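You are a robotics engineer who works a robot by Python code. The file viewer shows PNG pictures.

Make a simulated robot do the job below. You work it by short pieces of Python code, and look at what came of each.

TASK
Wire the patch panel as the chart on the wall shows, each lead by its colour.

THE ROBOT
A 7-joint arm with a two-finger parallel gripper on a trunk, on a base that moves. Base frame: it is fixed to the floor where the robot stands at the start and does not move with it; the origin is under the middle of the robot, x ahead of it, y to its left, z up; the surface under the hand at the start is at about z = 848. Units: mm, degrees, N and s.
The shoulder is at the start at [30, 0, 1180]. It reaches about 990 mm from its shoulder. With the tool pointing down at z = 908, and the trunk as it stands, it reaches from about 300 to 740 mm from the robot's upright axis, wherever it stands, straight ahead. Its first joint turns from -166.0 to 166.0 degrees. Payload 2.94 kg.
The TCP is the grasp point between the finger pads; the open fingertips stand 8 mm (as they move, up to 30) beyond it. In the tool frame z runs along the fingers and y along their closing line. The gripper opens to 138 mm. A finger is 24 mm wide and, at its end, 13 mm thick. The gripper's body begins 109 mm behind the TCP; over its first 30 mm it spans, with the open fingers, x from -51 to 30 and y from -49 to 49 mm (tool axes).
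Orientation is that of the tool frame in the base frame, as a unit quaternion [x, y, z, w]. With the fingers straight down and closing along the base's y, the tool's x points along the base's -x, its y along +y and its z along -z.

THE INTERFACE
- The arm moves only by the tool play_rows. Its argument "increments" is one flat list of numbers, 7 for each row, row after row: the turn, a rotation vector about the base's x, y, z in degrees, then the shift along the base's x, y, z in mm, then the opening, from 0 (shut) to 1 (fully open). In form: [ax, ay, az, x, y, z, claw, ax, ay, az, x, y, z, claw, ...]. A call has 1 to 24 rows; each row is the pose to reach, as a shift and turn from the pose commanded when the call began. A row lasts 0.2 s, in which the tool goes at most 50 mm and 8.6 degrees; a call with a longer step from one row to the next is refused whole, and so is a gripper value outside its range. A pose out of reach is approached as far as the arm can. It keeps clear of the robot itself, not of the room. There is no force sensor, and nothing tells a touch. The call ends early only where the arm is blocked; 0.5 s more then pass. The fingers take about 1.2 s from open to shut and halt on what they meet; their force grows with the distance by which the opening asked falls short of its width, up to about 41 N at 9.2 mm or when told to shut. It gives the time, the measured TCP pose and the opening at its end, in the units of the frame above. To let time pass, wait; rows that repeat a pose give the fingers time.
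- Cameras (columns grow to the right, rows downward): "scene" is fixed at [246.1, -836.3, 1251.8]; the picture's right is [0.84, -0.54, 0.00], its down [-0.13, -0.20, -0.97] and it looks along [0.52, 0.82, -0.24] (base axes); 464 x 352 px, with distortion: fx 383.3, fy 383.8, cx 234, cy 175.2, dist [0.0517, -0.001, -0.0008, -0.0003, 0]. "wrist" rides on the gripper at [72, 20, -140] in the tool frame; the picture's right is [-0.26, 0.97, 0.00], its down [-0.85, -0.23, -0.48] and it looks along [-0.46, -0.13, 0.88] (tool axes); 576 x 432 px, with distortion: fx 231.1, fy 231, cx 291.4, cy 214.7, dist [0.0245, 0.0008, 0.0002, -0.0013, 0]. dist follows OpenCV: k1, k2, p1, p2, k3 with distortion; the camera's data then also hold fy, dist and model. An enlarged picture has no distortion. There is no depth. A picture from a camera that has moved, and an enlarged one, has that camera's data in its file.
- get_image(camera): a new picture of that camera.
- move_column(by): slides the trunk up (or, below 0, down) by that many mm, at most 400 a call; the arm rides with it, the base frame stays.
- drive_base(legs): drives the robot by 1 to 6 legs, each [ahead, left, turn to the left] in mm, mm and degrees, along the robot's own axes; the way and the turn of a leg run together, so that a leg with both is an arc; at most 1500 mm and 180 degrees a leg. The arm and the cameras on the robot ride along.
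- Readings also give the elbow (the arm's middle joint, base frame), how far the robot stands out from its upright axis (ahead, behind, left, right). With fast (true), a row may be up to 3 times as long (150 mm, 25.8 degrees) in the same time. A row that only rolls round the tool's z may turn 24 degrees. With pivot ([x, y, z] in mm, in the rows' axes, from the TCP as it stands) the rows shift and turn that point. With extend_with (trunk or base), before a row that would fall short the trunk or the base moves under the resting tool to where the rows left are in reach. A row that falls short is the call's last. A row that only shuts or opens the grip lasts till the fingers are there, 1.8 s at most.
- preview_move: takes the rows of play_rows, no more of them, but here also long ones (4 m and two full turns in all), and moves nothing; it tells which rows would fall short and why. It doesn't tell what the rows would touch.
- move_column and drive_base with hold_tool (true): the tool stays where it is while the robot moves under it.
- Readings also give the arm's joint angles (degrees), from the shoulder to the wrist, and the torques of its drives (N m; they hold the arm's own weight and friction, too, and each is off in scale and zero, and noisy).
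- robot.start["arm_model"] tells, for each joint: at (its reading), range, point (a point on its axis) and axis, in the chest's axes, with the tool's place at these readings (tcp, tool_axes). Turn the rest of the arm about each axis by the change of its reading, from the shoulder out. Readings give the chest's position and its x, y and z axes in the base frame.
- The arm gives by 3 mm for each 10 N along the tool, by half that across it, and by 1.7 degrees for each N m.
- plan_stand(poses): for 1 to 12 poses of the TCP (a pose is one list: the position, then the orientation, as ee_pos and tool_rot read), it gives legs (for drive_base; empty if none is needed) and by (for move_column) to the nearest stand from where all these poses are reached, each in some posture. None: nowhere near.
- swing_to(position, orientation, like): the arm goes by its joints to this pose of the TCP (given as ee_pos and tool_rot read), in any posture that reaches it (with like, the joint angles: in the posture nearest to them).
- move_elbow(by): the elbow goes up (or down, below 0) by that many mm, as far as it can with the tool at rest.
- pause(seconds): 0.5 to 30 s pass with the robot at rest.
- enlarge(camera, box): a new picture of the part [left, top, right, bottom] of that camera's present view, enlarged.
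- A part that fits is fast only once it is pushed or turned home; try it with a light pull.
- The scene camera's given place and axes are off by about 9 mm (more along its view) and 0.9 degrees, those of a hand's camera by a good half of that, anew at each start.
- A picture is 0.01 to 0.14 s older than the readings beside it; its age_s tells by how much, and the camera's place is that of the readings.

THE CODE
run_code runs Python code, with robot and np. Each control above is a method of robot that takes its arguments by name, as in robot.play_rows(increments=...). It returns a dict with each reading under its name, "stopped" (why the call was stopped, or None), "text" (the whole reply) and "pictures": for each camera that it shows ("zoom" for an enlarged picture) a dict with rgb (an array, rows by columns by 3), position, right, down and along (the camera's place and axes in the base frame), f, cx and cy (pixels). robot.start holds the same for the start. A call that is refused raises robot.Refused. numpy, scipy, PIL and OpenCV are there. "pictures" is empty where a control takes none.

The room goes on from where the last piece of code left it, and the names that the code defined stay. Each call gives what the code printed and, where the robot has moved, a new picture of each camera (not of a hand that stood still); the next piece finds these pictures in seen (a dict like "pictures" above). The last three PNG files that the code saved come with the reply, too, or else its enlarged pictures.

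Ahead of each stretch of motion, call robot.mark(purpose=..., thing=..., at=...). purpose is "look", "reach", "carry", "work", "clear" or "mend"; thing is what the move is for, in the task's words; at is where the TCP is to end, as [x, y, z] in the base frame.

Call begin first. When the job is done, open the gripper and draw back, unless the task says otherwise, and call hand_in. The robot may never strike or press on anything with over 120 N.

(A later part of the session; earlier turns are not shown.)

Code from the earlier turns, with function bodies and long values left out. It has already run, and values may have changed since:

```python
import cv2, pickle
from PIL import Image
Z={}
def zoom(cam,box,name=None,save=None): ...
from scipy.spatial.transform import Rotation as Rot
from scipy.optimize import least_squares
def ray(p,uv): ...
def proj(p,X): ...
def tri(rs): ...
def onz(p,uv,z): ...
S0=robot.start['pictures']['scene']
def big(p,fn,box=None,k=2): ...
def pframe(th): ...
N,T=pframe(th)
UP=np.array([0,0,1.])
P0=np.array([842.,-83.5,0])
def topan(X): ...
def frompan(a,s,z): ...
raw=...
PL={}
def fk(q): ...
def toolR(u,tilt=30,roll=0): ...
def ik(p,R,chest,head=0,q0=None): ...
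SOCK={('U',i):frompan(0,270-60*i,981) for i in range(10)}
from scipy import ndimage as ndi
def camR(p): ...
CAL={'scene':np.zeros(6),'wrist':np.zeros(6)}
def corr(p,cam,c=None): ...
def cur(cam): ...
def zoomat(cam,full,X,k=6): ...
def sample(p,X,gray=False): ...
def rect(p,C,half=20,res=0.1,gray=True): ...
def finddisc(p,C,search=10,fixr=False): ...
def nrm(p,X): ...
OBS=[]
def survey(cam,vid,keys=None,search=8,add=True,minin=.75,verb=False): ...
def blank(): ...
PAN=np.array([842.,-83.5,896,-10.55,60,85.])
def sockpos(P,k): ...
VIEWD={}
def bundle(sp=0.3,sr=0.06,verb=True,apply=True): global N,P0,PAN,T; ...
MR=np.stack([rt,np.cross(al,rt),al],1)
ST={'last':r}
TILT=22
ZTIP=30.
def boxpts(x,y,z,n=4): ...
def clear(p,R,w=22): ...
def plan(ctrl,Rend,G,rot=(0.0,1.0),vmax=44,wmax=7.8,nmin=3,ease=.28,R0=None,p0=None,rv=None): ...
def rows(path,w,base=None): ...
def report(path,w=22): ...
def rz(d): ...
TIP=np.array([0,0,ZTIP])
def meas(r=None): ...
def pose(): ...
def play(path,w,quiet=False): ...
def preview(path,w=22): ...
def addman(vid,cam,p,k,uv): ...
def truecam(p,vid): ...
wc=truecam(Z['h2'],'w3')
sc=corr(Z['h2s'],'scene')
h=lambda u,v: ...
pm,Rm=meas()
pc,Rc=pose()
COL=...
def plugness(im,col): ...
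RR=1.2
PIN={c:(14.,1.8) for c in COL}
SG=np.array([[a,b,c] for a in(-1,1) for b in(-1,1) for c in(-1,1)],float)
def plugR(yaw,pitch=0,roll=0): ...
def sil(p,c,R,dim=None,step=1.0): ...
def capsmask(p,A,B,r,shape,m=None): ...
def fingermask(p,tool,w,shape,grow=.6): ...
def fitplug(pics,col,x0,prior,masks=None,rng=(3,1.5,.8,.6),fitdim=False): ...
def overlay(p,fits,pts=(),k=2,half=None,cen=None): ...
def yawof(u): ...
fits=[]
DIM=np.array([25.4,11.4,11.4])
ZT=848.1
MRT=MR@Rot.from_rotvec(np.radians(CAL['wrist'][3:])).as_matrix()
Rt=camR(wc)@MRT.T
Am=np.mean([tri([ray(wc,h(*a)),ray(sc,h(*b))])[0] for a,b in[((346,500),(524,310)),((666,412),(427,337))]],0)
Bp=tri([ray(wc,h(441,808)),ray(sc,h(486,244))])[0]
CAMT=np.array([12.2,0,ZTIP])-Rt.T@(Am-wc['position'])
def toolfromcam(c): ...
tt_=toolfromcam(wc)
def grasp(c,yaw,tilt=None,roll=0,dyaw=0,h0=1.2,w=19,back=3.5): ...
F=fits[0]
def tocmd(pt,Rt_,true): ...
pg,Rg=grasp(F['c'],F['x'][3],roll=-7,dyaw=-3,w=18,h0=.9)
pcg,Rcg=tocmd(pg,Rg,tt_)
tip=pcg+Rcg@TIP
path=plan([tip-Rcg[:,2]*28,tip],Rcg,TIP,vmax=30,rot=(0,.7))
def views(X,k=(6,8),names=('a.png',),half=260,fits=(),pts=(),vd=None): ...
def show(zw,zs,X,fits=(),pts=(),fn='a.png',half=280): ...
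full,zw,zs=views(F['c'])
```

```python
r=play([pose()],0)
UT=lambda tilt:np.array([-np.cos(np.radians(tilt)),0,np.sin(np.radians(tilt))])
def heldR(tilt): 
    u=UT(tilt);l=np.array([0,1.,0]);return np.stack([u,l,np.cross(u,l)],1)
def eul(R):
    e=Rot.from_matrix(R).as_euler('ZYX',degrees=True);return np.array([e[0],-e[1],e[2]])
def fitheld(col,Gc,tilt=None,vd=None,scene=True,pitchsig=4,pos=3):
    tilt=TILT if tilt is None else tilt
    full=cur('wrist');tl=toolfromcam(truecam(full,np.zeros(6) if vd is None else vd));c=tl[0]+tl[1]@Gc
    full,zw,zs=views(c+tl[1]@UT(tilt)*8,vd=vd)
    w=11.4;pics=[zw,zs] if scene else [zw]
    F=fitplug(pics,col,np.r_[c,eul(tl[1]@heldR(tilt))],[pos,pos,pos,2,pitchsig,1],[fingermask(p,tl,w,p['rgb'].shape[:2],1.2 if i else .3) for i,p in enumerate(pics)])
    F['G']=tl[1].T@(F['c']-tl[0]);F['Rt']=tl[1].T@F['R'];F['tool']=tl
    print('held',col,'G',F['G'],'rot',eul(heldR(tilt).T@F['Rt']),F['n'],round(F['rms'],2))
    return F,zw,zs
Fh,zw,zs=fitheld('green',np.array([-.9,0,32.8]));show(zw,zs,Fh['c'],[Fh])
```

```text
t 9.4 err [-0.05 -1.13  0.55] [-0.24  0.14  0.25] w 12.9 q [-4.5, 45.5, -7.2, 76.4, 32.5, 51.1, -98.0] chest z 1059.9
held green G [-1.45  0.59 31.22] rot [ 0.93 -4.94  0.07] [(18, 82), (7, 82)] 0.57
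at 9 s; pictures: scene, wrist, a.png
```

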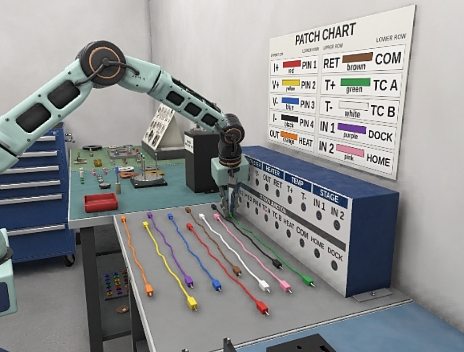

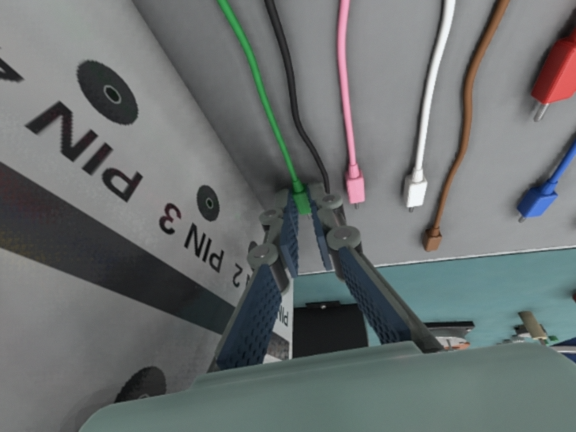

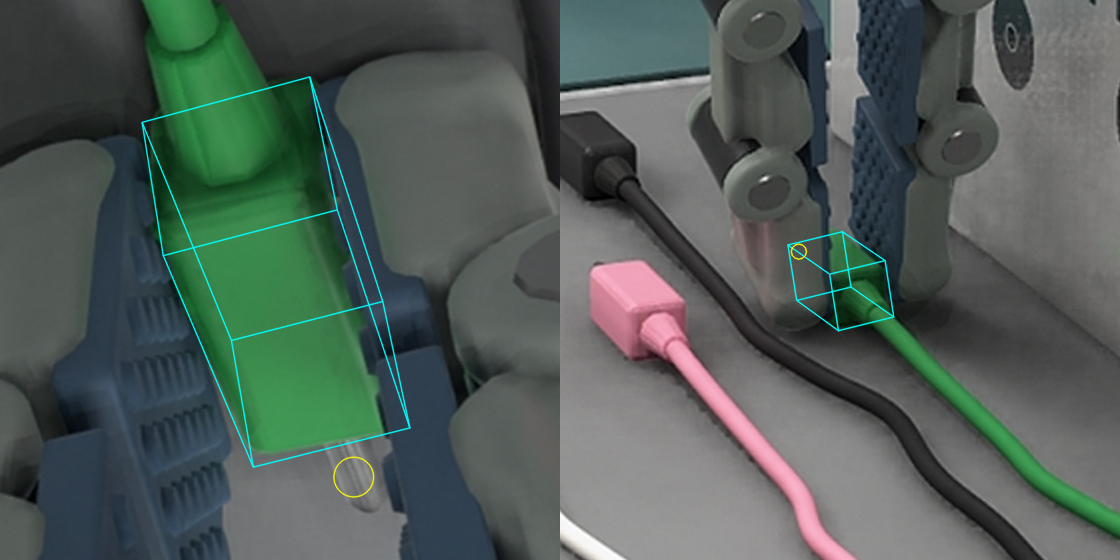

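```python
def offset():
    """true tool minus commanded, from the camera's given place"""
    tl=toolfromcam(corr(cur('wrist'),'wrist'));pc,Rc=pose();return tl[0]-pc,np.degrees(Rot.from_matrix(tl[1]@Rc.T).as_rotvec())
print(offset())
Gc=np.array([-1.,0,32.3]);Ri=toolR(N,TILT)
OFF=np.array([-1.2,-.5,.5])
tgt=SOCK[('L',4)]-N*(12.7+14+9)-OFF
pc,Rc=pose();g0=pc+Rc@Gc
path=plan([g0-Rc[:,2]*70-N*8,frompan(-135,130,960),tgt-N*90+UP*15,tgt],Ri,Gc,rot=(.14,.88),vmax=40);report(path,12)
print([topan(p+R@Gc).round(0).tolist() for p,R in path])
robot.mark(purpose='carry',thing='green lead to TC A',at=(SOCK[('L',4)]-N*12.7-Ri@Gc).tolist())
r=play(path,0)
full,zw,zs=views(SOCK[('L',4)]-N*14,k=(5,8));show(zw,zs,SOCK[('L',4)]-N*14,pts=[SOCK[('L',4)]],half=340)
```

```text
(array([-1.65, -1.27, -0.74]), array([-0.05,  0.07,  0.28]))
16 rows; clearance (panel,table): {'body': [8.0, 126.0], 'wrist': [21.0, 194.0], 'cam': [60.0, 121.0], 'fing': [16.0, 9.0]}
[[-38.0, 204.0, 862.0], [-48.0, 193.0, 886.0], [-62.0, 178.0, 908.0], [-75.0, 166.0, 921.0], [-86.0, 155.0, 930.0], [-96.0, 143.0, 935.0], [-105.0, 130.0, 937.0], [-113.0, 116.0, 937.0], [-118.0, 102.0, 936.0], [-120.0, 87.0, 932.0], [-118.0, 71.0, 927.0], [-111.0, 56.0, 921.0], [-96.0, 44.0, 913.0], [-71.0, 34.0, 905.0], [-44.0, 31.0, 899.0], [-35.0, 31.0, 897.0]]
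t 13.2 err [ 1.17 -0.95 -0.68] [-0.13  0.38  0.06] w 12.4 q [-19.2, 34.6, -34.5, 95.0, 30.3, 36.5, -18.6] chest z 1060.0
at 13 s; pictures: scene, wrist, a.png
```

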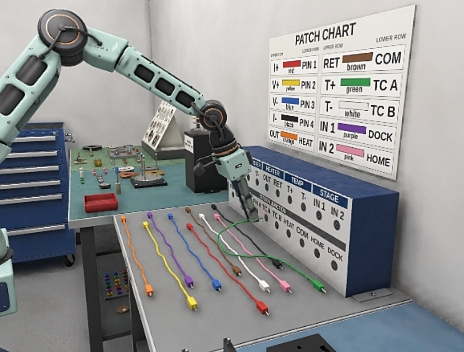

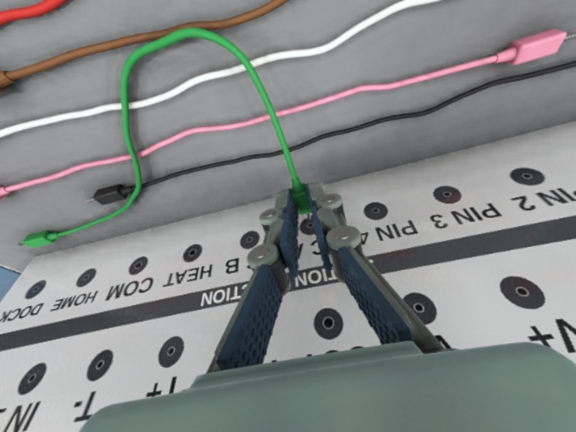

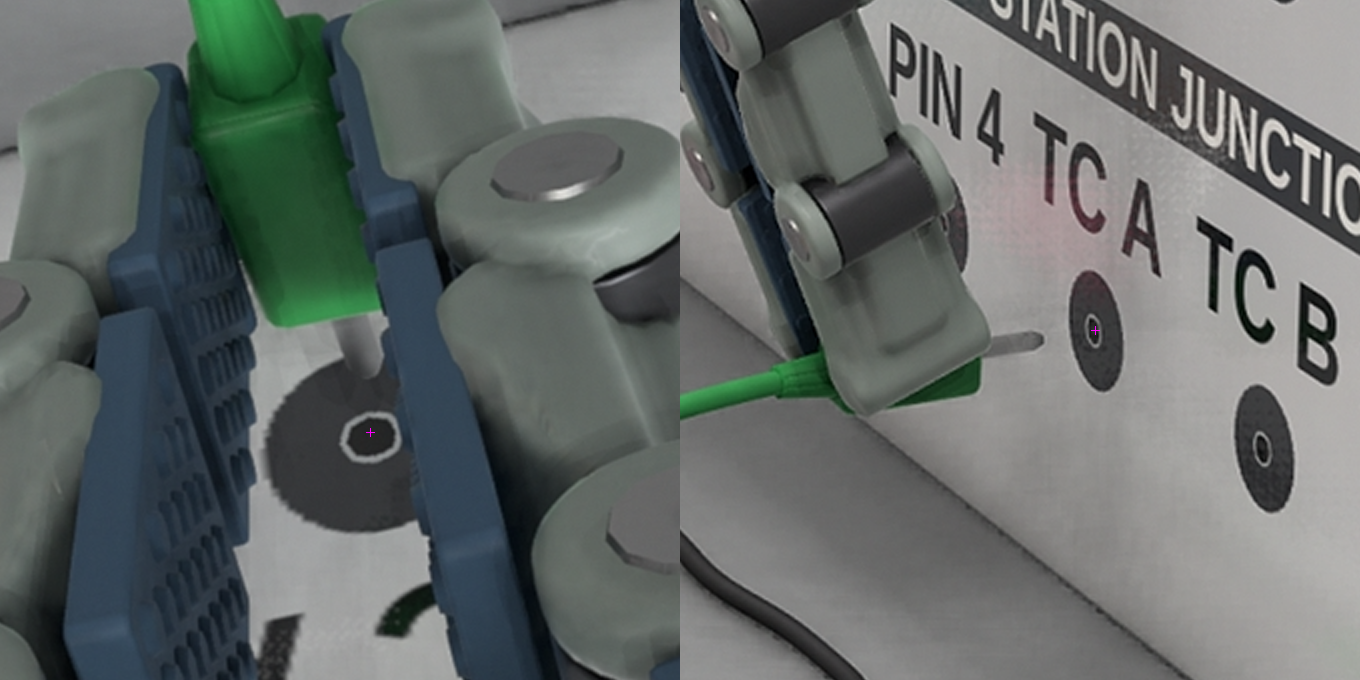

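```python
a=survey('wrist','w4',verb=True,search=3,minin=.7)
bundle(sp=.7,sr=.1)
def crop(p,X,mm=14,size=560):
    """virtual camera: a magnified crop round X"""
    s=p['f']/((X-p['position'])@p['along']);k=size/(2*mm*s);c=proj(p,X)[0]
    M=np.array([[k,0,size/2-k*c[0]],[0,k,size/2-k*c[1]]]);q=dict(p)
    q['rgb']=cv2.warpAffine(p['rgb'],M,(size,size),flags=cv2.INTER_CUBIC);q['f']=p['f']*k;q['cx']=p['cx']*k+M[0,2];q['cy']=p['cy']*k+M[1,2]
    return q
def enh(im,g=.75):
    return (255*np.clip(im/np.percentile(im,99.5),0,1)**g).astype(np.uint8)
def ticks(im):
    im=im.copy()
    for t in range(40,im.shape[0],40):
        for s in range(40,im.shape[1],40): cv2.circle(im,(s,t),1,(255,255,0),-1)
        cv2.putText(im,str(t),(1,t+4),0,.33,(255,255,0));cv2.putText(im,str(t),(t-10,10),0,.33,(255,255,0))
    return im
X=SOCK[('L',4)]-N*13
full,zw,zs=views(X,k=(6,8),vd=VIEWD['w4']);cw,cs=crop(zw,X,14),crop(zs,X,22)
Image.fromarray(np.concatenate([ticks(enh(cw['rgb'])),ticks(enh(cs['rgb']))],1)).save('a.png')
```

```text
('U', 2) [-0.   -1.1  -0.04] 10.04 1.0 131 True
('U', 3) [ 0.   -0.55 -0.01] 10.02 0.66 94 False
('U', 4) [-0.   -0.01  0.03] 10.01 1.0 123 True
('U', 5) [0.   2.11 0.74] 10.67 0.24 3 False
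('U', 6) [0.   1.17 0.1 ] 9.98 1.0 132 True
('U', 7) [0.   1.85 0.17] 9.98 1.0 157 True
('U', 8) [-0.    2.69  0.16] 10.04 0.98 139 True
('L', 1) [ 0.   -1.51  0.66] 10.16 1.0 121 True
('L', 2) [ 0.   -1.18  0.75] 10.12 1.0 120 True
('L', 3) [-0.   -0.63  0.81] 10.1 1.0 119 True
('L', 4) [-0.    0.1   0.86] 10.18 0.51 53 False
('L', 5) [0.   0.64 0.94] 10.0 1.0 121 True
('L', 6) [-0.    1.16  1.  ] 10.07 0.99 134 True
('L', 7) [-0.    1.85  1.07] 10.07 0.98 121 True
('L', 8) [0.   2.74 1.11] 10.11 1.0 139 True
('L', 9) [0.   3.41 1.21] 10.05 1.0 119 True
panel [839.07 -95.49 899.09 -10.1   59.98  84.97] [0.71 0.87 2.68 0.13 0.1  0.14]
scene [  9.39   2.86 -12.02   0.22  -0.34  -0.13] [2.34 2.57 1.79 0.04 0.13 0.07]
wrist [-6.11 -3.82 -2.64 -0.39 -0.36  0.24] [0.73 1.87 1.69 0.06 0.09 0.11]
  s0 0.05 
  w0 0.06 [ 0.09  0.27 -0.02 -0.02 -0.06  0.04]
  w1 0.04 [-0.26 -0.75  0.1  -0.04  0.03  0.04]
  w2 0.04 [ 0.07  0.43 -0.45  0.06  0.07  0.01]
  w3 0.02 [ 0.24 -0.08  0.1   0.07  0.02 -0.04]
  w4 0.04 [-0.15  0.16  0.26 -0.    0.01 -0.06]
at 13 s; pictures: a.png
```

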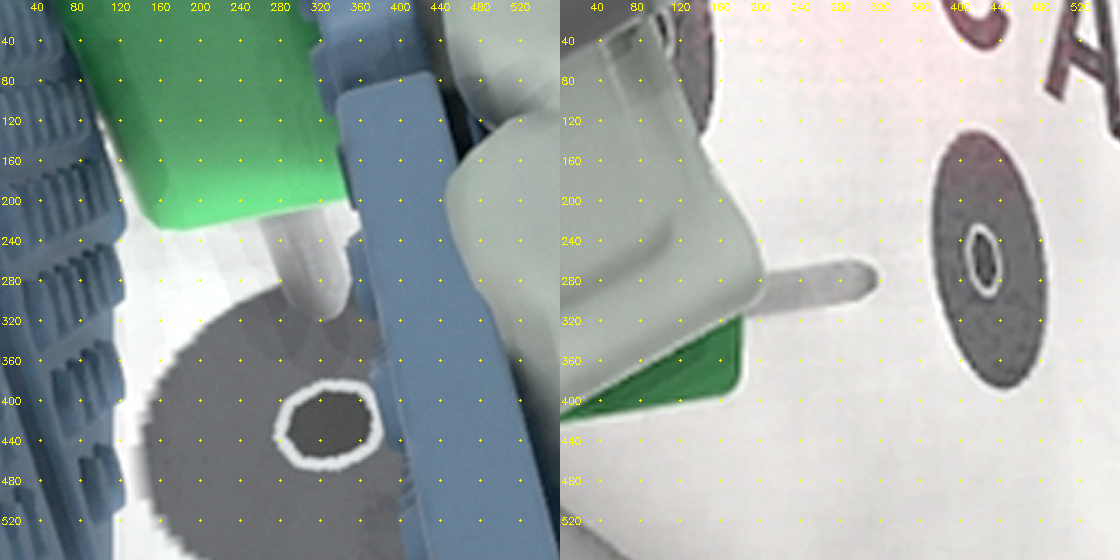

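```python
MRT=MR@Rot.from_rotvec(np.radians(CAL['wrist'][3:])).as_matrix()
tl=toolfromcam(zw);pc,Rc=pose()
for a_,b_ in[((325,311),(316,280)),((318,286),(296,281))]:
    Xp,e=tri([ray(cw,a_),ray(cs,b_)]);print('pin-socket',topan(Xp)-topan(SOCK[('L',4)]),e[0],'in tool',tl[1].T@(Xp-tl[0]))
def pitchfrom(cs,X,p1,p2):
    best=[]
    for pt in np.arange(-15,15,.1):
        u=N*np.cos(np.radians(pt))+UP*np.sin(np.radians(pt));d=np.diff(proj(cs,np.array([X,X+u*5])),axis=0)[0]
        best.append((abs(np.arctan2(d[1],d[0])-np.arctan2(p2[1]-p1[1],p2[0]-p1[0])),pt))
    return min(best)[1]
print('pitch',pitchfrom(cs,Xp,(0,422),(172,398)),pitchfrom(cs,Xp,(200,293),(290,281)))
print('tool vs cmd',tl[0]-pc,np.degrees(Rot.from_matrix(tl[1]@Rc.T).as_rotvec()),'u',tl[1]@UT(TILT)@np.array([N,T,UP]).T)
for n,uv in [('wrist',(329,424)),('scene',(425,260))]:
    o,d=ray(cw if n=='wrist' else cs,uv);print(n,topan(o+d*((P0-o)@N)/(d@N))-topan(SOCK[('L',4)]))
print('ring',topan(tri([ray(cw,(329,424)),ray(cs,(425,260))])[0])-topan(SOCK[('L',4)]))
Fh,zw,zs=fitheld('green',Gc,vd=VIEWD['w4']);show(zw,zs,Fh['c']+N*10,[Fh]);print(topan(Fh['c']+Fh['R'][:,0]*26.7)-topan(SOCK[('L',4)]))
```

```text
pin-socket [-8.91  1.61 -0.91] 0.2050029035179705 in tool [-25.89   1.25  41.26]
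pin-socket [-10.76   1.64  -0.91] 0.03362689886224607 in tool [-24.18   1.29  40.57]
pitch -0.10000000000005294 -0.5000000000000515
tool vs cmd [-0.4  -1.63 -0.03] [-0.08  0.19  0.21] u [ 1.  0. -0.]
wrist [-0.    0.07 -0.27]
scene [-0.    0.56 -0.27]
ring [-0.25  0.09 -0.09]
held green G [-0.68  0.56 31.01] rot [ 0.29 -0.84  0.05] [(20, 82), (11, 82)] 0.3
[-9.43  1.05 -1.24]
at 13 s; pictures: a.png
```

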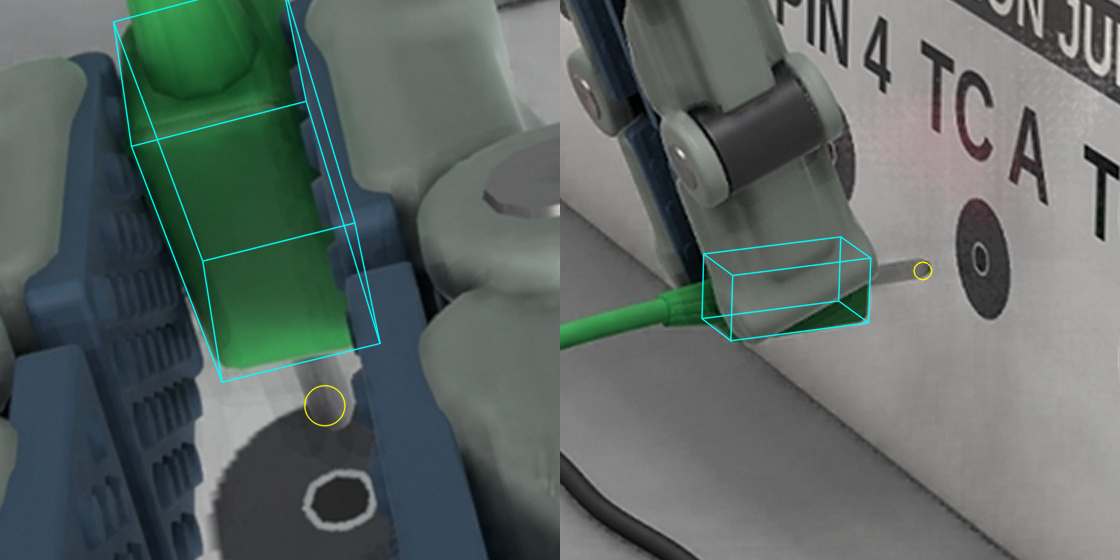

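```python
DIM=np.array([26.,12,12]);RR=1.9
for c_ in PIN:
    if c_ not in('orange','brown'): PIN[c_]=(14.,1.75)
def pushpath(d,pin,over):
    """d: pin apex minus socket (a,s,z)"""
    pc,Rc=pose();lat=-T*d[1]-UP*d[2];gap=-d[0];tot=gap+pin+over
    al=[max(0.,gap-5.5),gap-2.]+list(np.linspace(gap+2.,tot,max(2,int(np.ceil((tot-gap-2)/5.5))+1)))
    return [(pc+lat+N*a_,Rc) for a_ in al]
path=pushpath([-8.8,1.55,-.8],14,2.5)
robot.mark(purpose='work',thing='green lead into TC A',at=path[-1][0].tolist())
m0=meas();tq0=np.array(ST['last']['joint torques'])
r=play(path,0);print((meas()[0]-m0[0])@np.array([N,T,UP]).T,np.array(r['joint torques'])-tq0)
def look(k,mm=(22,26),vd=None,fn='a.png'):
    X=SOCK[k]-N*10;full,zw,zs=views(X,k=(6,8),vd=vd);cw,cs=crop(zw,X,mm[0]),crop(zs,X,mm[1])
    Image.fromarray(np.concatenate([ticks(enh(cw['rgb'])),ticks(enh(cs['rgb']))],1)).save(fn);return cw,cs
cw,cs=look(('L',4))
```

```text
t 14.8 err [-4.86 -0.29  0.02] [ 0.11  0.34 -0.01] w 12.4 q [-17.2, 37.6, -33.8, 89.6, 30.7, 39.1, -18.0] chest z 1060.5
[19.24 -1.96  1.5 ] [ 0.43 -1.33  0.24 -2.99  0.46 -1.41 -0.06]
at 15 s; pictures: scene, wrist, a.png
```

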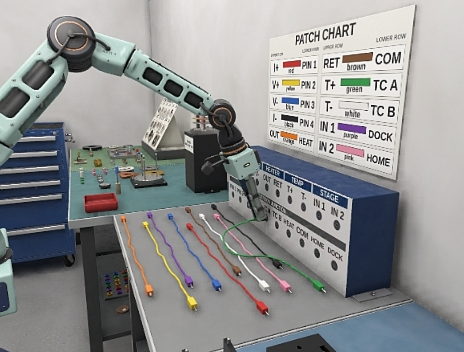

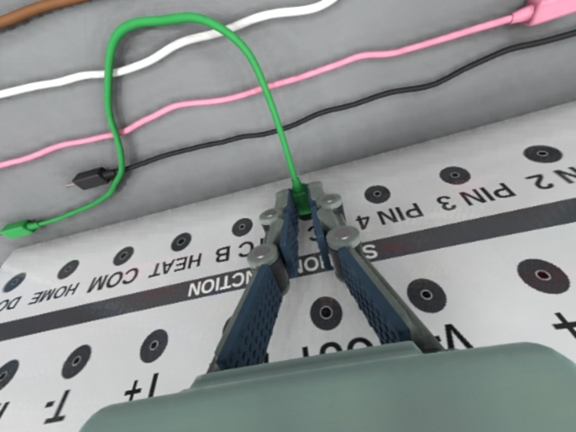

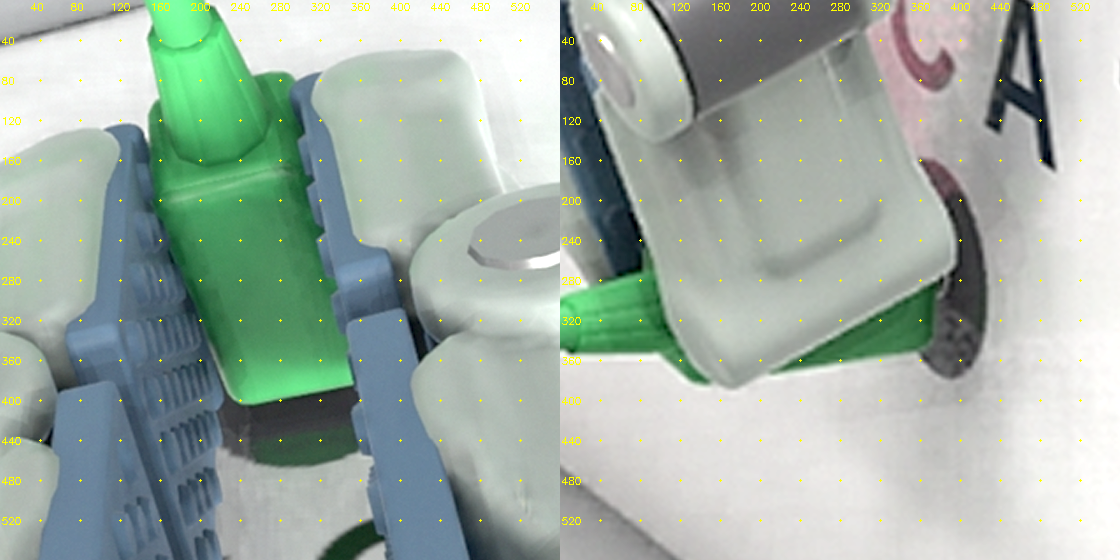

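```python
def jac(q):
    p0,R0,_=fk(q);g0=p0+R0@Gc;J=np.zeros((6,7))
    for i in range(7):
        d=np.array(q,float);d[i]+=.01;p,R,_=fk(d);J[:3,i]=(p+R@Gc-g0)/np.radians(.01)/1000;J[3:,i]=Rot.from_matrix(R@R0.T).as_rotvec()/np.radians(.01)
    return J
def force(tq0,r=None):
    r=r or ST['last'];J=jac(r['joint angles']);wt=np.array([1,1,1,1,3,3,3.])
    f=np.linalg.lstsq(J[:3].T*wt[:,None],(np.array(r['joint torques'])-tq0)*wt,rcond=None)[0];return f@np.array([N,T,UP]).T
print('force',force(tq0))
def localize(vid=None,search=3,verb=False):
    """camera pose of the present wrist view from the sockets it sees"""
    n0=len(OBS);a=survey('wrist',vid or 'tmp',search=search,minin=.8,verb=verb,keys=[k for k in SOCK if k not in FILLED]);ob=OBS[n0:]
    if vid is None: del OBS[n0:]
    if not ob: print('no sockets');return np.zeros(6)
    def f(d):
        c=truecam(ob[0][2],d);R=camR(c);C=(np.array([SOCK[o[3]] for o in ob])-c['position'])@R
        e=(C[:,:2]/C[:,2:]-np.array([o[4] for o in ob]))*C[:,2:]
        return np.r_[(e/(.06+C[:,2:]*.00015)).ravel(),d[:3]/1.,d[3:]/.12]
    s=least_squares(f,np.zeros(6),loss='soft_l1',f_scale=2)
    if vid: VIEWD[vid]=s.x
    print('localized with',len(ob),'d',s.x,'rms',np.sqrt(np.mean(s.fun[:-6]**2)).round(2));return s.x
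FILLED=set()
vd=localize('w5');tl5=toolfromcam(truecam(cur('wrist'),vd))
print('tool moved',((tl5[0]+tl5[1]@Gc)-(tl[0]+tl[1]@Gc))@np.array([N,T,UP]).T,np.degrees(Rot.from_matrix(tl5[1]@tl[1].T).as_rotvec())@np.array([N,T,UP]).T)
Fh,zw,zs=fitheld('green',Gc,vd=vd);show(zw,zs,Fh['c']+N*10,[Fh]);print('front face',topan(Fh['c']+Fh['R'][:,0]*13)-topan(SOCK[('L',4)]))
```

```text
force [5.31 0.61 0.88]
localized with 13 d [-1.03 -0.08  0.05  0.06 -0.03  0.06] rms 0.38
tool moved [20.53 -1.07  0.88] [ 0.2   0.2  -0.16]
held green G [-0.93  0.68 31.22] rot [ 0.33 -0.17  0.01] [(17, 76), (9, 76)] 0.24
front face [-2.28 -0.05 -0.11]
at 15 s; pictures: a.png
```

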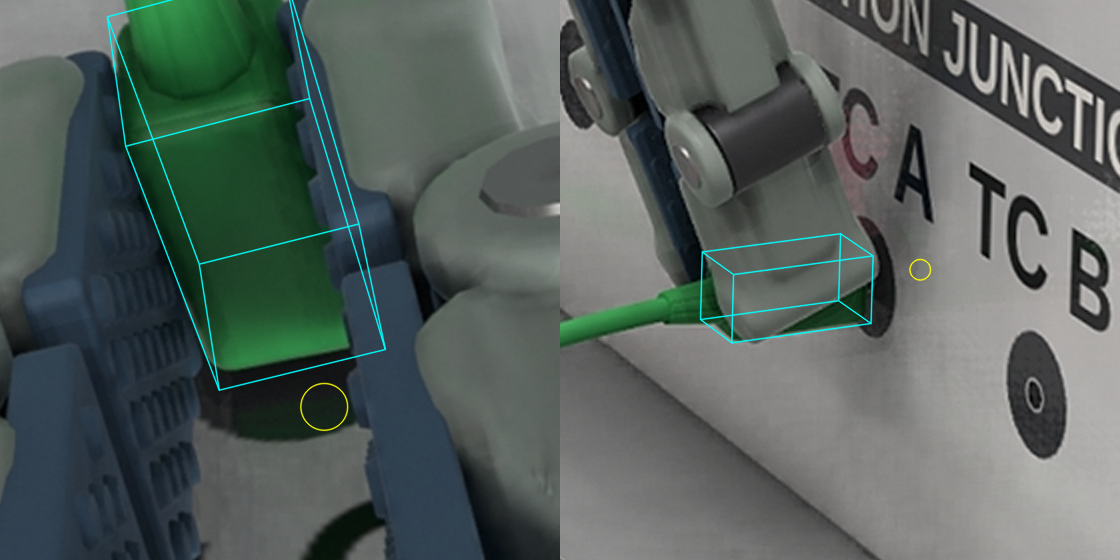

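```python
PB=np.array([N,T,UP]).T
pc,Rc=pose();r=play([(pc+N*2,Rc),(pc+N*4,Rc)],0)
print('force',force(tq0),np.array(r['joint torques'])-tq0)
vd=localize();tl6=toolfromcam(truecam(cur('wrist'),vd))
print('tool moved',((tl6[0]+tl6[1]@Gc)-(tl5[0]+tl5[1]@Gc))@PB,np.degrees(Rot.from_matrix(tl6[1]@tl5[1].T).as_rotvec())@PB)
Fh,zw,zs=fitheld('green',Gc,vd=vd);show(zw,zs,Fh['c']+N*10,[Fh]);print('front face',topan(Fh['c']+Fh['R'][:,0]*13)-topan(SOCK[('L',4)]))
```

```text
t 15.3 err [-6.1  -1.29 -0.48] [0.21 0.47 0.13] w 12.4 q [-17.0, 38.0, -33.7, 88.9, 30.7, 39.6, -17.9] chest z 1060.4
force [7.34 0.34 0.47] [ 0.68 -1.21  0.03 -4.02  0.45 -1.9   0.02]
localized with 13 d [-0.84 -0.39  0.64  0.02 -0.06 -0.17] rms 0.39
tool moved [2.06 0.05 0.01] [ 0.01 -0.01 -0.  ]
held green G [-0.89  0.7  31.13] rot [ 0.31 -0.55  0.01] [(18, 76), (7, 76)] 0.24
front face [-0.3   0.01 -0.11]
at 15 s; pictures: scene, wrist, a.png
```

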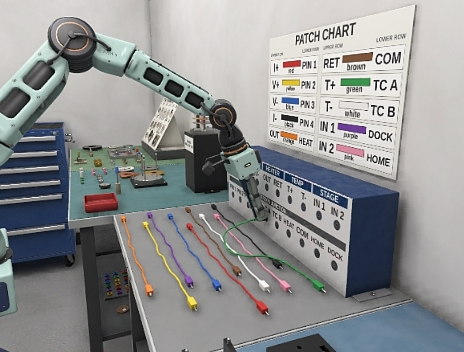

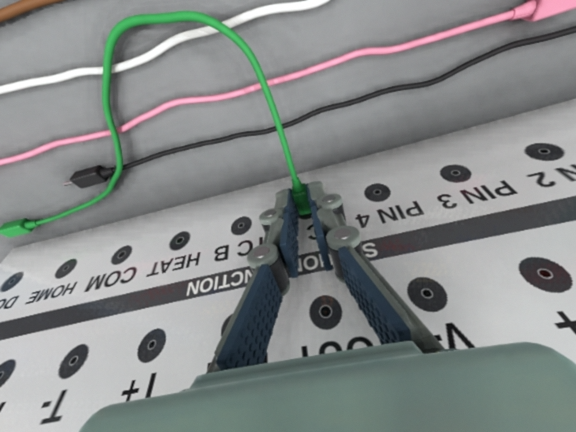

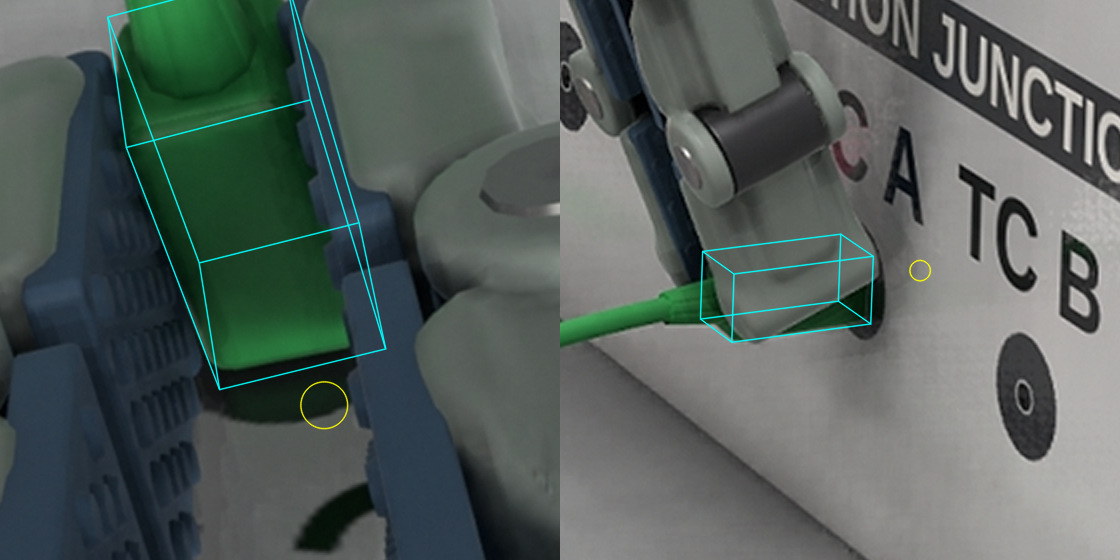

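```python
pc,Rc=pose();r=play([(pc+N*3,Rc)],0)
print('force',force(tq0))
vd=localize();tl7=toolfromcam(truecam(cur('wrist'),vd))
print('tool moved',((tl7[0]+tl7[1]@Gc)-(tl6[0]+tl6[1]@Gc))@PB)
Fh,zw,zs=fitheld('green',Gc,vd=vd);print('front face',topan(Fh['c']+Fh['R'][:,0]*13)-topan(SOCK[('L',4)]))
adv=((tl7[0]+tl7[1]@Gc)-(tl6[0]+tl6[1]@Gc))@N
if adv<0.7:
    pc,Rc=pose();r=play([(pc-N*6,Rc),(pc-N*12,Rc)],0)
    print('force',force(tq0))
    vd=localize();tl8=toolfromcam(truecam(cur('wrist'),vd))
    print('tool moved',((tl8[0]+tl8[1]@Gc)-(tl7[0]+tl7[1]@Gc))@PB)
    Fh,zw,zs=fitheld('green',Gc,vd=vd);print('front face',topan(Fh['c']+Fh['R'][:,0]*13)-topan(SOCK[('L',4)]))
show(zw,zs,Fh['c']+N*10,[Fh])
```

```text
t 15.7 err [-8.85 -0.77 -0.28] [0.27 0.91 0.01] w 12.4 q [-16.7, 38.4, -33.7, 88.1, 30.6, 40.4, -17.7] chest z 1060.4
force [11.53  0.6   0.93]
localized with 12 d [-2.02 -0.34  0.76 -0.05 -0.16 -0.01] rms 0.5
tool moved [0.35 0.04 0.11]
held green G [-0.92  0.69 31.15] rot [ 0.28 -0.18  0.01] [(17, 76), (9, 76)] 0.24
front face [ 0.1   0.03 -0.01]
t 16.4 err [ 2.46 -2.67 -0.78] [ 0.04 -0.22  0.11] w 12.4 q [-17.1, 37.1, -33.5, 90.4, 30.8, 38.0, -18.3] chest z 1060.7
force [-3.02 -0.17  4.21]
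localized with 13 d [-0.82  0.03  0.55  0.09  0.11 -0.08] rms 0.42
tool moved [ 0.01  0.14 -0.19]
held green G [-0.94  0.65 31.21] rot [ 0.15 -0.56  0.01] [(15, 76), (8, 76)] 0.24
front face [ 0.14  0.11 -0.12]
at 16 s; pictures: scene, wrist, a.png
```

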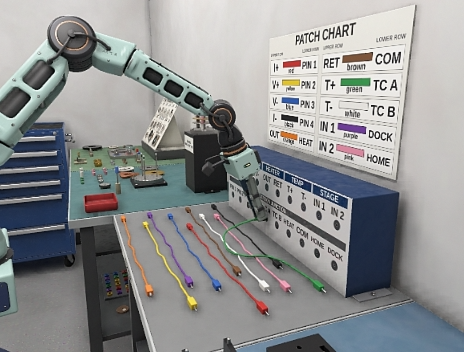

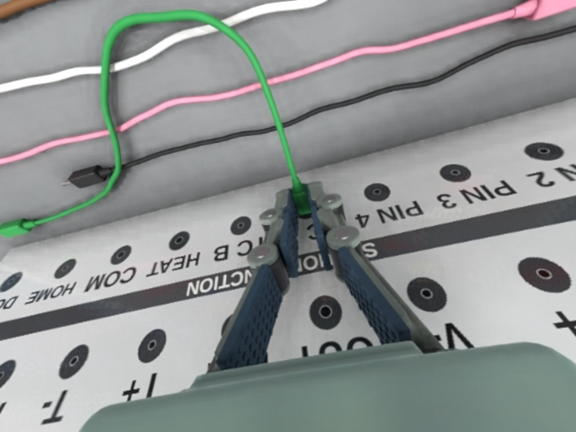

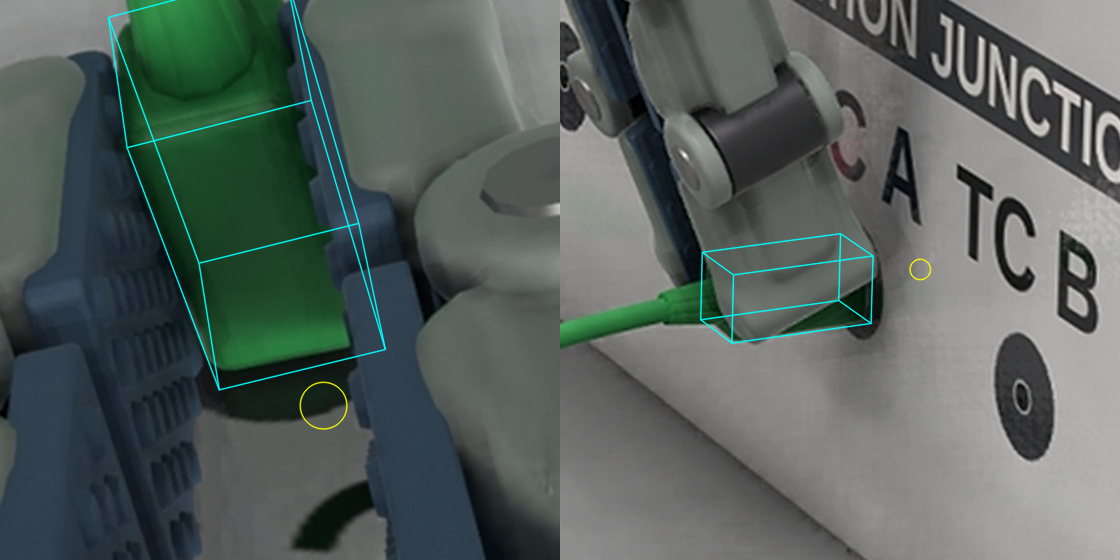

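```python
FILLED.add(('L',4))
z=zoom('scene',[200,205,335,305]);big(z,'a.png')
z=zoom('scene',[245,240,322,298]);big(z,'b.png')
z=zoom('wrist',[0,40,260,250]);big(z,'c.png')
```

```text
at 16 s; pictures: a.png, b.png, c.png
```

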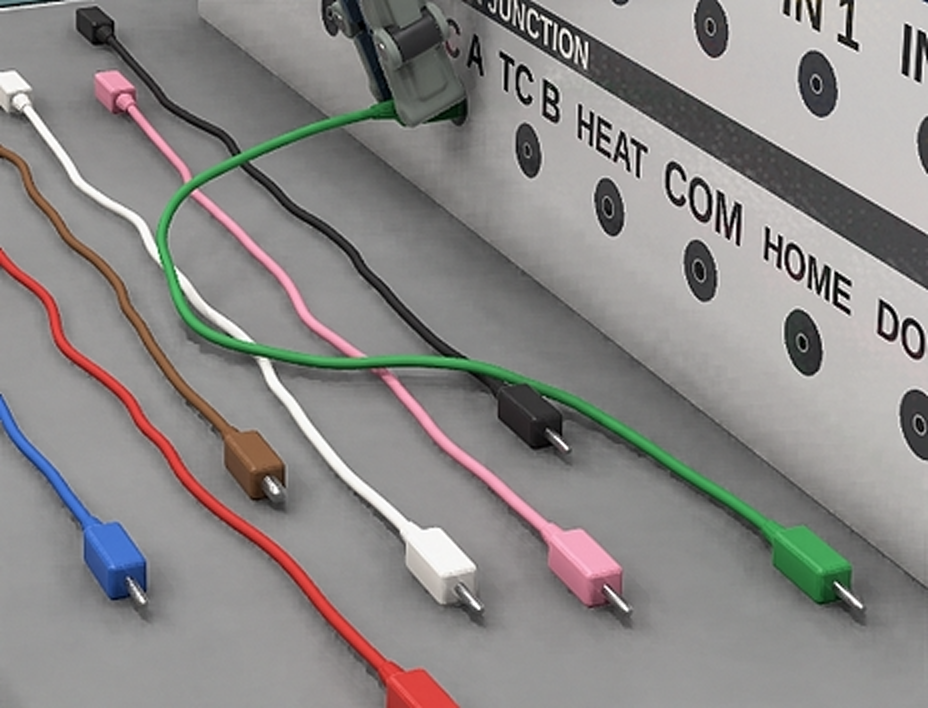

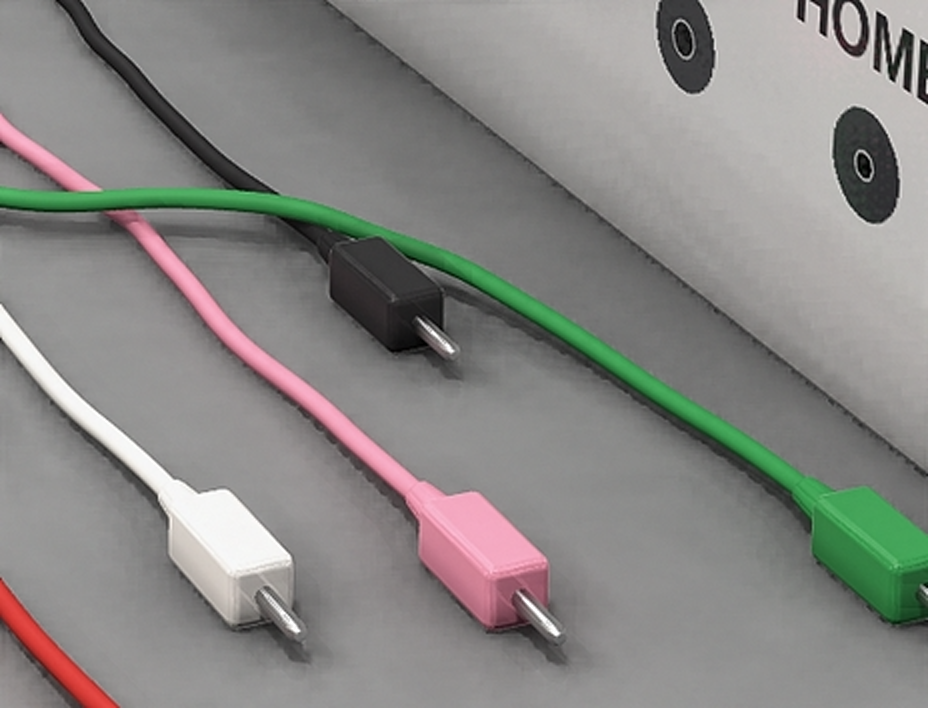

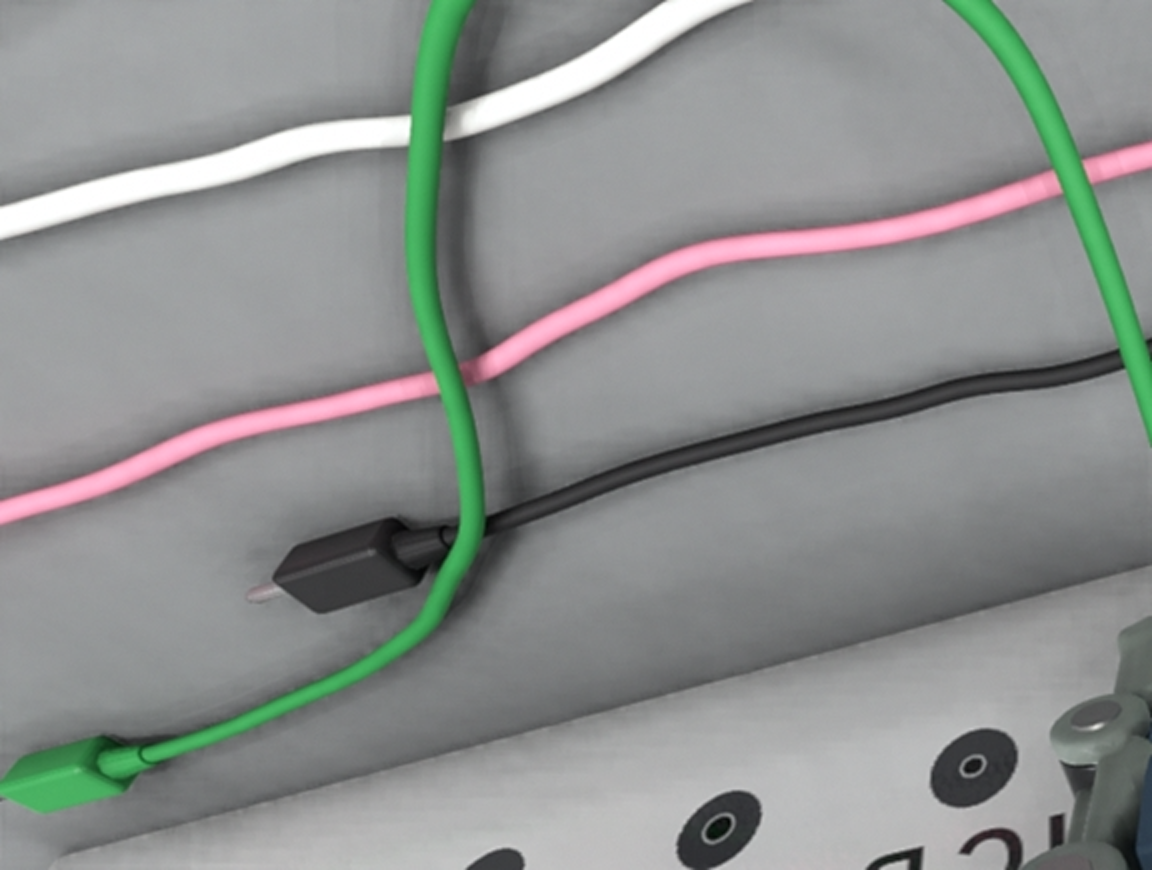

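```python
bundle(sp=.7,sr=.1);PB=np.array([N,T,UP]).T
MRT=MR@Rot.from_rotvec(np.radians(CAL['wrist'][3:])).as_matrix()
wc=truecam(Z['h2'],'w3');sc=corr(Z['h2s'],'scene');w1=truecam(Z['h1'],'w3')
for col,c in(('green',(-36.7,207.3,855)),('pink',(-79.9,204.5,855))):
    F=fitplug([w1,sc],col,np.r_[frompan(*c),yawof(T),0,0],[9,9,9,9,.3,.3],fitdim=True);print(col,topan(F['c']),F['dim'],F['rms'])
Rt=camR(wc)@MRT.T
Am=np.mean([tri([ray(wc,h(*a)),ray(sc,h(*b))])[0] for a,b in[((346,500),(524,310)),((666,412),(427,337))]],0)
print('CAMT now',np.array([12.2,0,ZTIP])-Rt.T@(Am-wc['position']),CAMT)
ZP=F['c'][2]
for k,(n,u,v) in raw.items():
    PL[k]=onz(truecam(Z[n],'w0') if n[0]=='w' else corr(Z[n],'scene'),(u/2-.25,v/2-.25),ZP)
print(topan(PL[('orange','L')]),topan(PL[('orange','R')]))
def scenefit(col,c,yaw,free=False):
    zs=corr(zoomat('scene',S0,c,8),'scene')
    F=fitplug([zs],col,np.r_[c[:2],ZP,yaw,0,0],[9,9,.05,15,.1,.1]);return F,zs
F,zs=scenefit('orange',PL[('orange','L')],yawof(T));print(topan(F['c']),F['x'][3]-yawof(T),F['rms']);blank()
```

```text
panel [839.24 -95.87 899.56 -10.12  60.    85.  ] [0.63 0.74 2.49 0.11 0.09 0.13]
scene [  9.37   2.41 -12.68   0.22  -0.32  -0.12] [2.07 2.4  1.63 0.04 0.11 0.07]
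wrist [-6.45 -3.5  -3.16 -0.4  -0.35  0.25] [0.66 1.74 1.57 0.05 0.08 0.09]
  w0 0.06 [ 0.08  0.32  0.01 -0.03 -0.06  0.04]
  w1 0.04 [-0.23 -0.73  0.14 -0.05  0.03  0.04]
  w2 0.04 [ 0.11  0.47 -0.45  0.04  0.07 -0.  ]
  w3 0.02 [ 0.24 -0.07  0.03  0.07  0.01 -0.05]
  w4 0.04 [ 0.31  0.16  0.22 -0.02  0.01 -0.07]
  w5 0.03 [-0.55 -0.09  0.03  0.05 -0.02  0.05]
green [-36.7  207.69 855.55] [25.33 11.61 11.83] 0.13972416930078232
pink [-79.98 205.15 855.56] [25.37 12.49 12.09] 0.38997504746234063
CAMT now [  78.3    14.09 -140.46] [  78.22   13.95 -140.2 ]
[-346.92  292.43  855.56] [-347.04 -149.74  855.56]
[-347.04  291.22  855.56] -0.12224216511310715 0.3652075674128067
at 16 s; pictures: n.png
```

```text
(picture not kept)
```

```python
ZT=PAN[2]-50;ZP=ZT+6;CAMT=np.array([78.3,14.1,-140.4])
def grasp(c,yaw,tilt=None,roll=0,dyaw=0,h0=.8,w=22,back=3.5):
    tilt=TILT if tilt is None else tilt
    u=rz(yaw+dyaw)@np.array([1.,0,0]);R=toolR(u,tilt,roll);t=np.radians(tilt)
    low=(w/2+11)*abs(np.sin(np.radians(roll)))
    up=Rot.from_rotvec(u*np.radians(roll)).as_matrix()@UP
    hh=(ZT+h0+low+12*np.sin(t)-c[2])/up[2]
    tip=c+u*(13-back-12*np.cos(t))+up*hh
    return tip-R@TIP,R
OFF=np.array([-.6,-1.3,.6])
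def hoverpath(c,yaw,via,hov=40,rot=(.15,.9),out=60,appr=70,**kw):
    pg,Rg=grasp(c,yaw,**kw);H=pg+Rg@TIP-Rg[:,2]*hov-OFF
    pc,Rc=pose();t0=pc+Rc@TIP
    path=plan([t0-Rc[:,2]*out]+[frompan(*v) for v in via]+[H-Rg[:,2]*appr,H],Rg,TIP,rot=rot)
    report(path,22);print([topan(p+R@TIP).round(0).tolist() for p,R in path]);return path,pg
def release_go(path,pg,thing,held,w=22):
    robot.mark(purpose='clear',thing=held,at=path[1][0].tolist())
    play([pose()],w,quiet=True)
    robot.mark(purpose='reach',thing=thing,at=pg.tolist())
    return play(path,w)
def hoverfit(col,c,yaw,scene=True,useloc=True,half=280,sig=9):
    vd=localize() if useloc else np.zeros(6)
    full,zw,zs=views(c,vd=vd);tl=toolfromcam(zw)
    mk=lambda p,g:fingermask(p,tl,ST['last']['width'],p['rgb'].shape[:2],g)
    F=fitplug([zw],col,np.r_[c[:2],ZP,yaw,0,0],[sig,sig,.05,15,.1,.1],[mk(zw,.5)],rng=(5,3,1.5,.8,.6))
    F2=fitplug([zw],col,F['x'],[9,9,9,15,.1,.1],[mk(zw,.5)],rng=(.8,.6))
    print(col,'wrist',topan(F['c']),'yaw',round(F['x'][3]-yawof(N),1),F['n'],round(F['rms'],2),'free z',round(F2['c'][2]-ZP,1))
    if scene:
        F3=fitplug([zw,zs],col,F['x'],[9,9,9,15,.1,.1],[mk(zw,.5),mk(zs,2)],rng=(2,1,.6));print('  both',topan(F3['c']),F3['n'],round(F3['rms'],2));F['both']=F3
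    pc,Rc=pose();print('  tool-cmd',tl[0]+tl[1]@TIP-pc-Rc@TIP,np.degrees(Rot.from_matrix(tl[1]@Rc.T).as_rotvec()))
    show(zw,zs,F['c'],[F],half=half);F['tool']=tl;return F
c=F['c'].copy();yaw=F['x'][3]
path,pg=hoverpath(c,yaw,[(-150,110,1010)]);preview(path)
```

```text
17 rows; clearance (panel,table): {'body': [27.0, 159.0], 'wrist': [99.0, 228.0], 'cam': [138.0, 153.0], 'fing': [10.0, 37.0]}
[[-21.0, 31.0, 910.0], [-39.0, 37.0, 935.0], [-69.0, 54.0, 959.0], [-99.0, 74.0, 973.0], [-124.0, 92.0, 979.0], [-147.0, 107.0, 982.0], [-167.0, 122.0, 983.0], [-187.0, 136.0, 983.0], [-206.0, 150.0, 981.0], [-226.0, 164.0, 979.0], [-245.0, 178.0, 975.0], [-266.0, 194.0, 970.0], [-287.0, 211.0, 962.0], [-311.0, 231.0, 949.0], [-336.0, 256.0, 926.0], [-346.0, 272.0, 901.0], [-347.0, 276.0, 891.0]]
every row is in reach
at 16 s; pictures: scene, wrist
```

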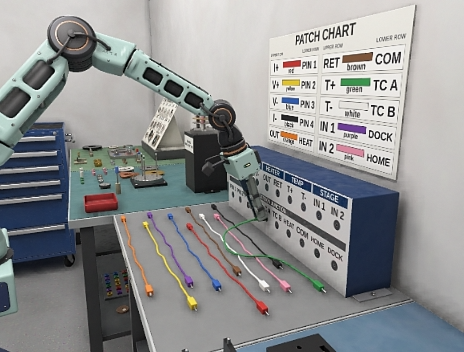

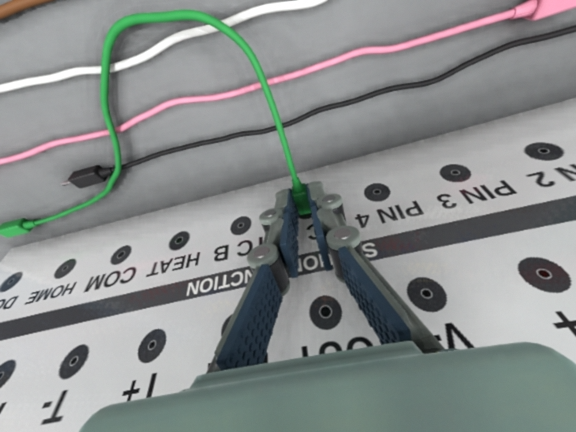

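```python
r=release_go(path,pg,'orange lead','green lead',w=20)
F=hoverfit('orange',c,yaw,useloc=True)
```

```text
t 20.8 err [-0.1  -1.18  1.75] [-0.16 -0.1   0.21] w 19.9 q [-32.2, 10.4, -15.2, 127.6, 37.5, 37.9, -91.9] chest z 1058.2
no sockets
orange wrist [-348.32  289.75  855.55] yaw 89.5 [(68, 76)] 0.69 free z -4.1
  both [-347.86  288.75  856.45] [(55, 76), (56, 76)] 1.02
  tool-cmd [-3.09 -3.5   1.26] [-0.05 -0.18  0.26]
at 21 s; pictures: scene, wrist, a.png
```

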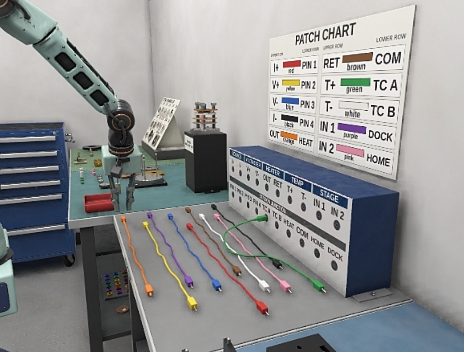

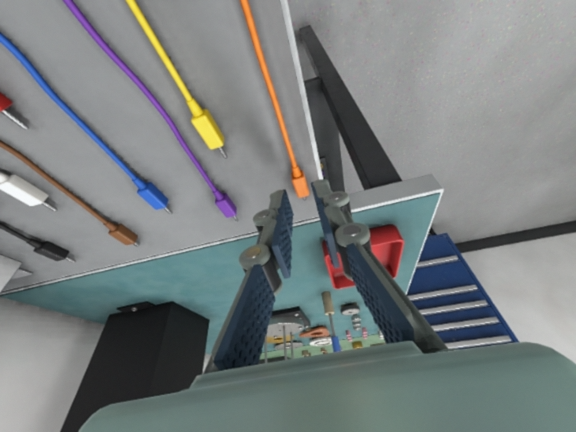

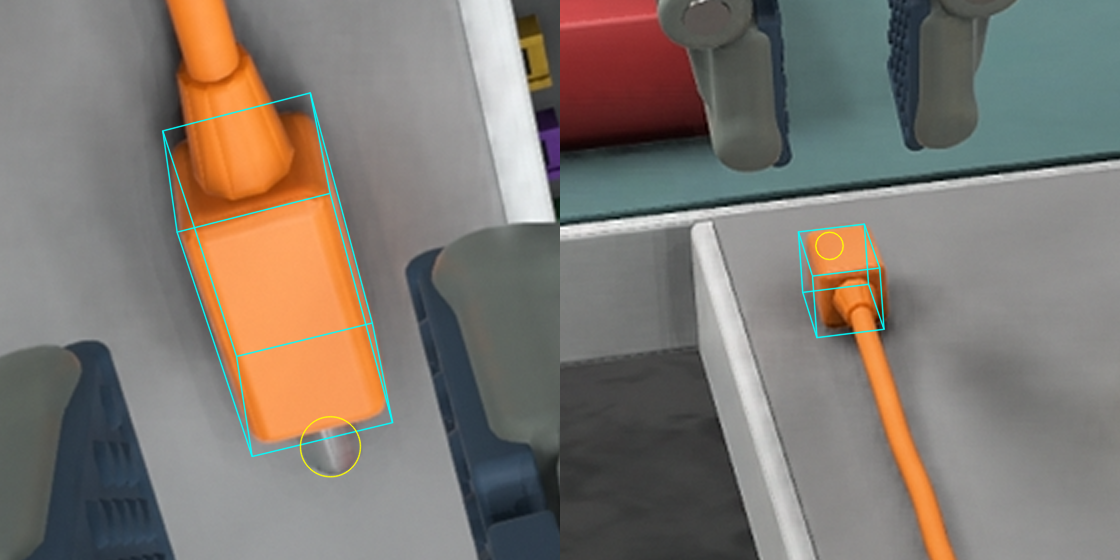

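```python
X=frompan(-365,275,851);full,zw,zs=views(X,vd=np.r_[PB@np.array([1.2,1.2,0]),0,0,0]);cw,cs=crop(zw,X,22),crop(zs,X,22)
Image.fromarray(np.concatenate([ticks(cw['rgb']),ticks(cs['rgb'])],1)).save('a.png')
for a_ in(-362,-365,-368,-371): print(a_,proj(cw,np.array([frompan(a_,262,ZT),frompan(a_,262,ZT+3)])).round().tolist(),proj(cs,np.array([frompan(a_,262,ZT),frompan(a_,262,ZT+3)])).round().tolist())
```

```text
-362 [[208.0, 146.0], [214.0, 169.0]] [[339.0, 347.0], [336.0, 311.0]]
-365 [[247.0, 135.0], [253.0, 159.0]] [[299.0, 352.0], [296.0, 316.0]]
-368 [[286.0, 124.0], [292.0, 148.0]] [[259.0, 357.0], [256.0, 321.0]]
-371 [[325.0, 114.0], [332.0, 137.0]] [[218.0, 363.0], [216.0, 326.0]]
at 21 s; pictures: a.png
```

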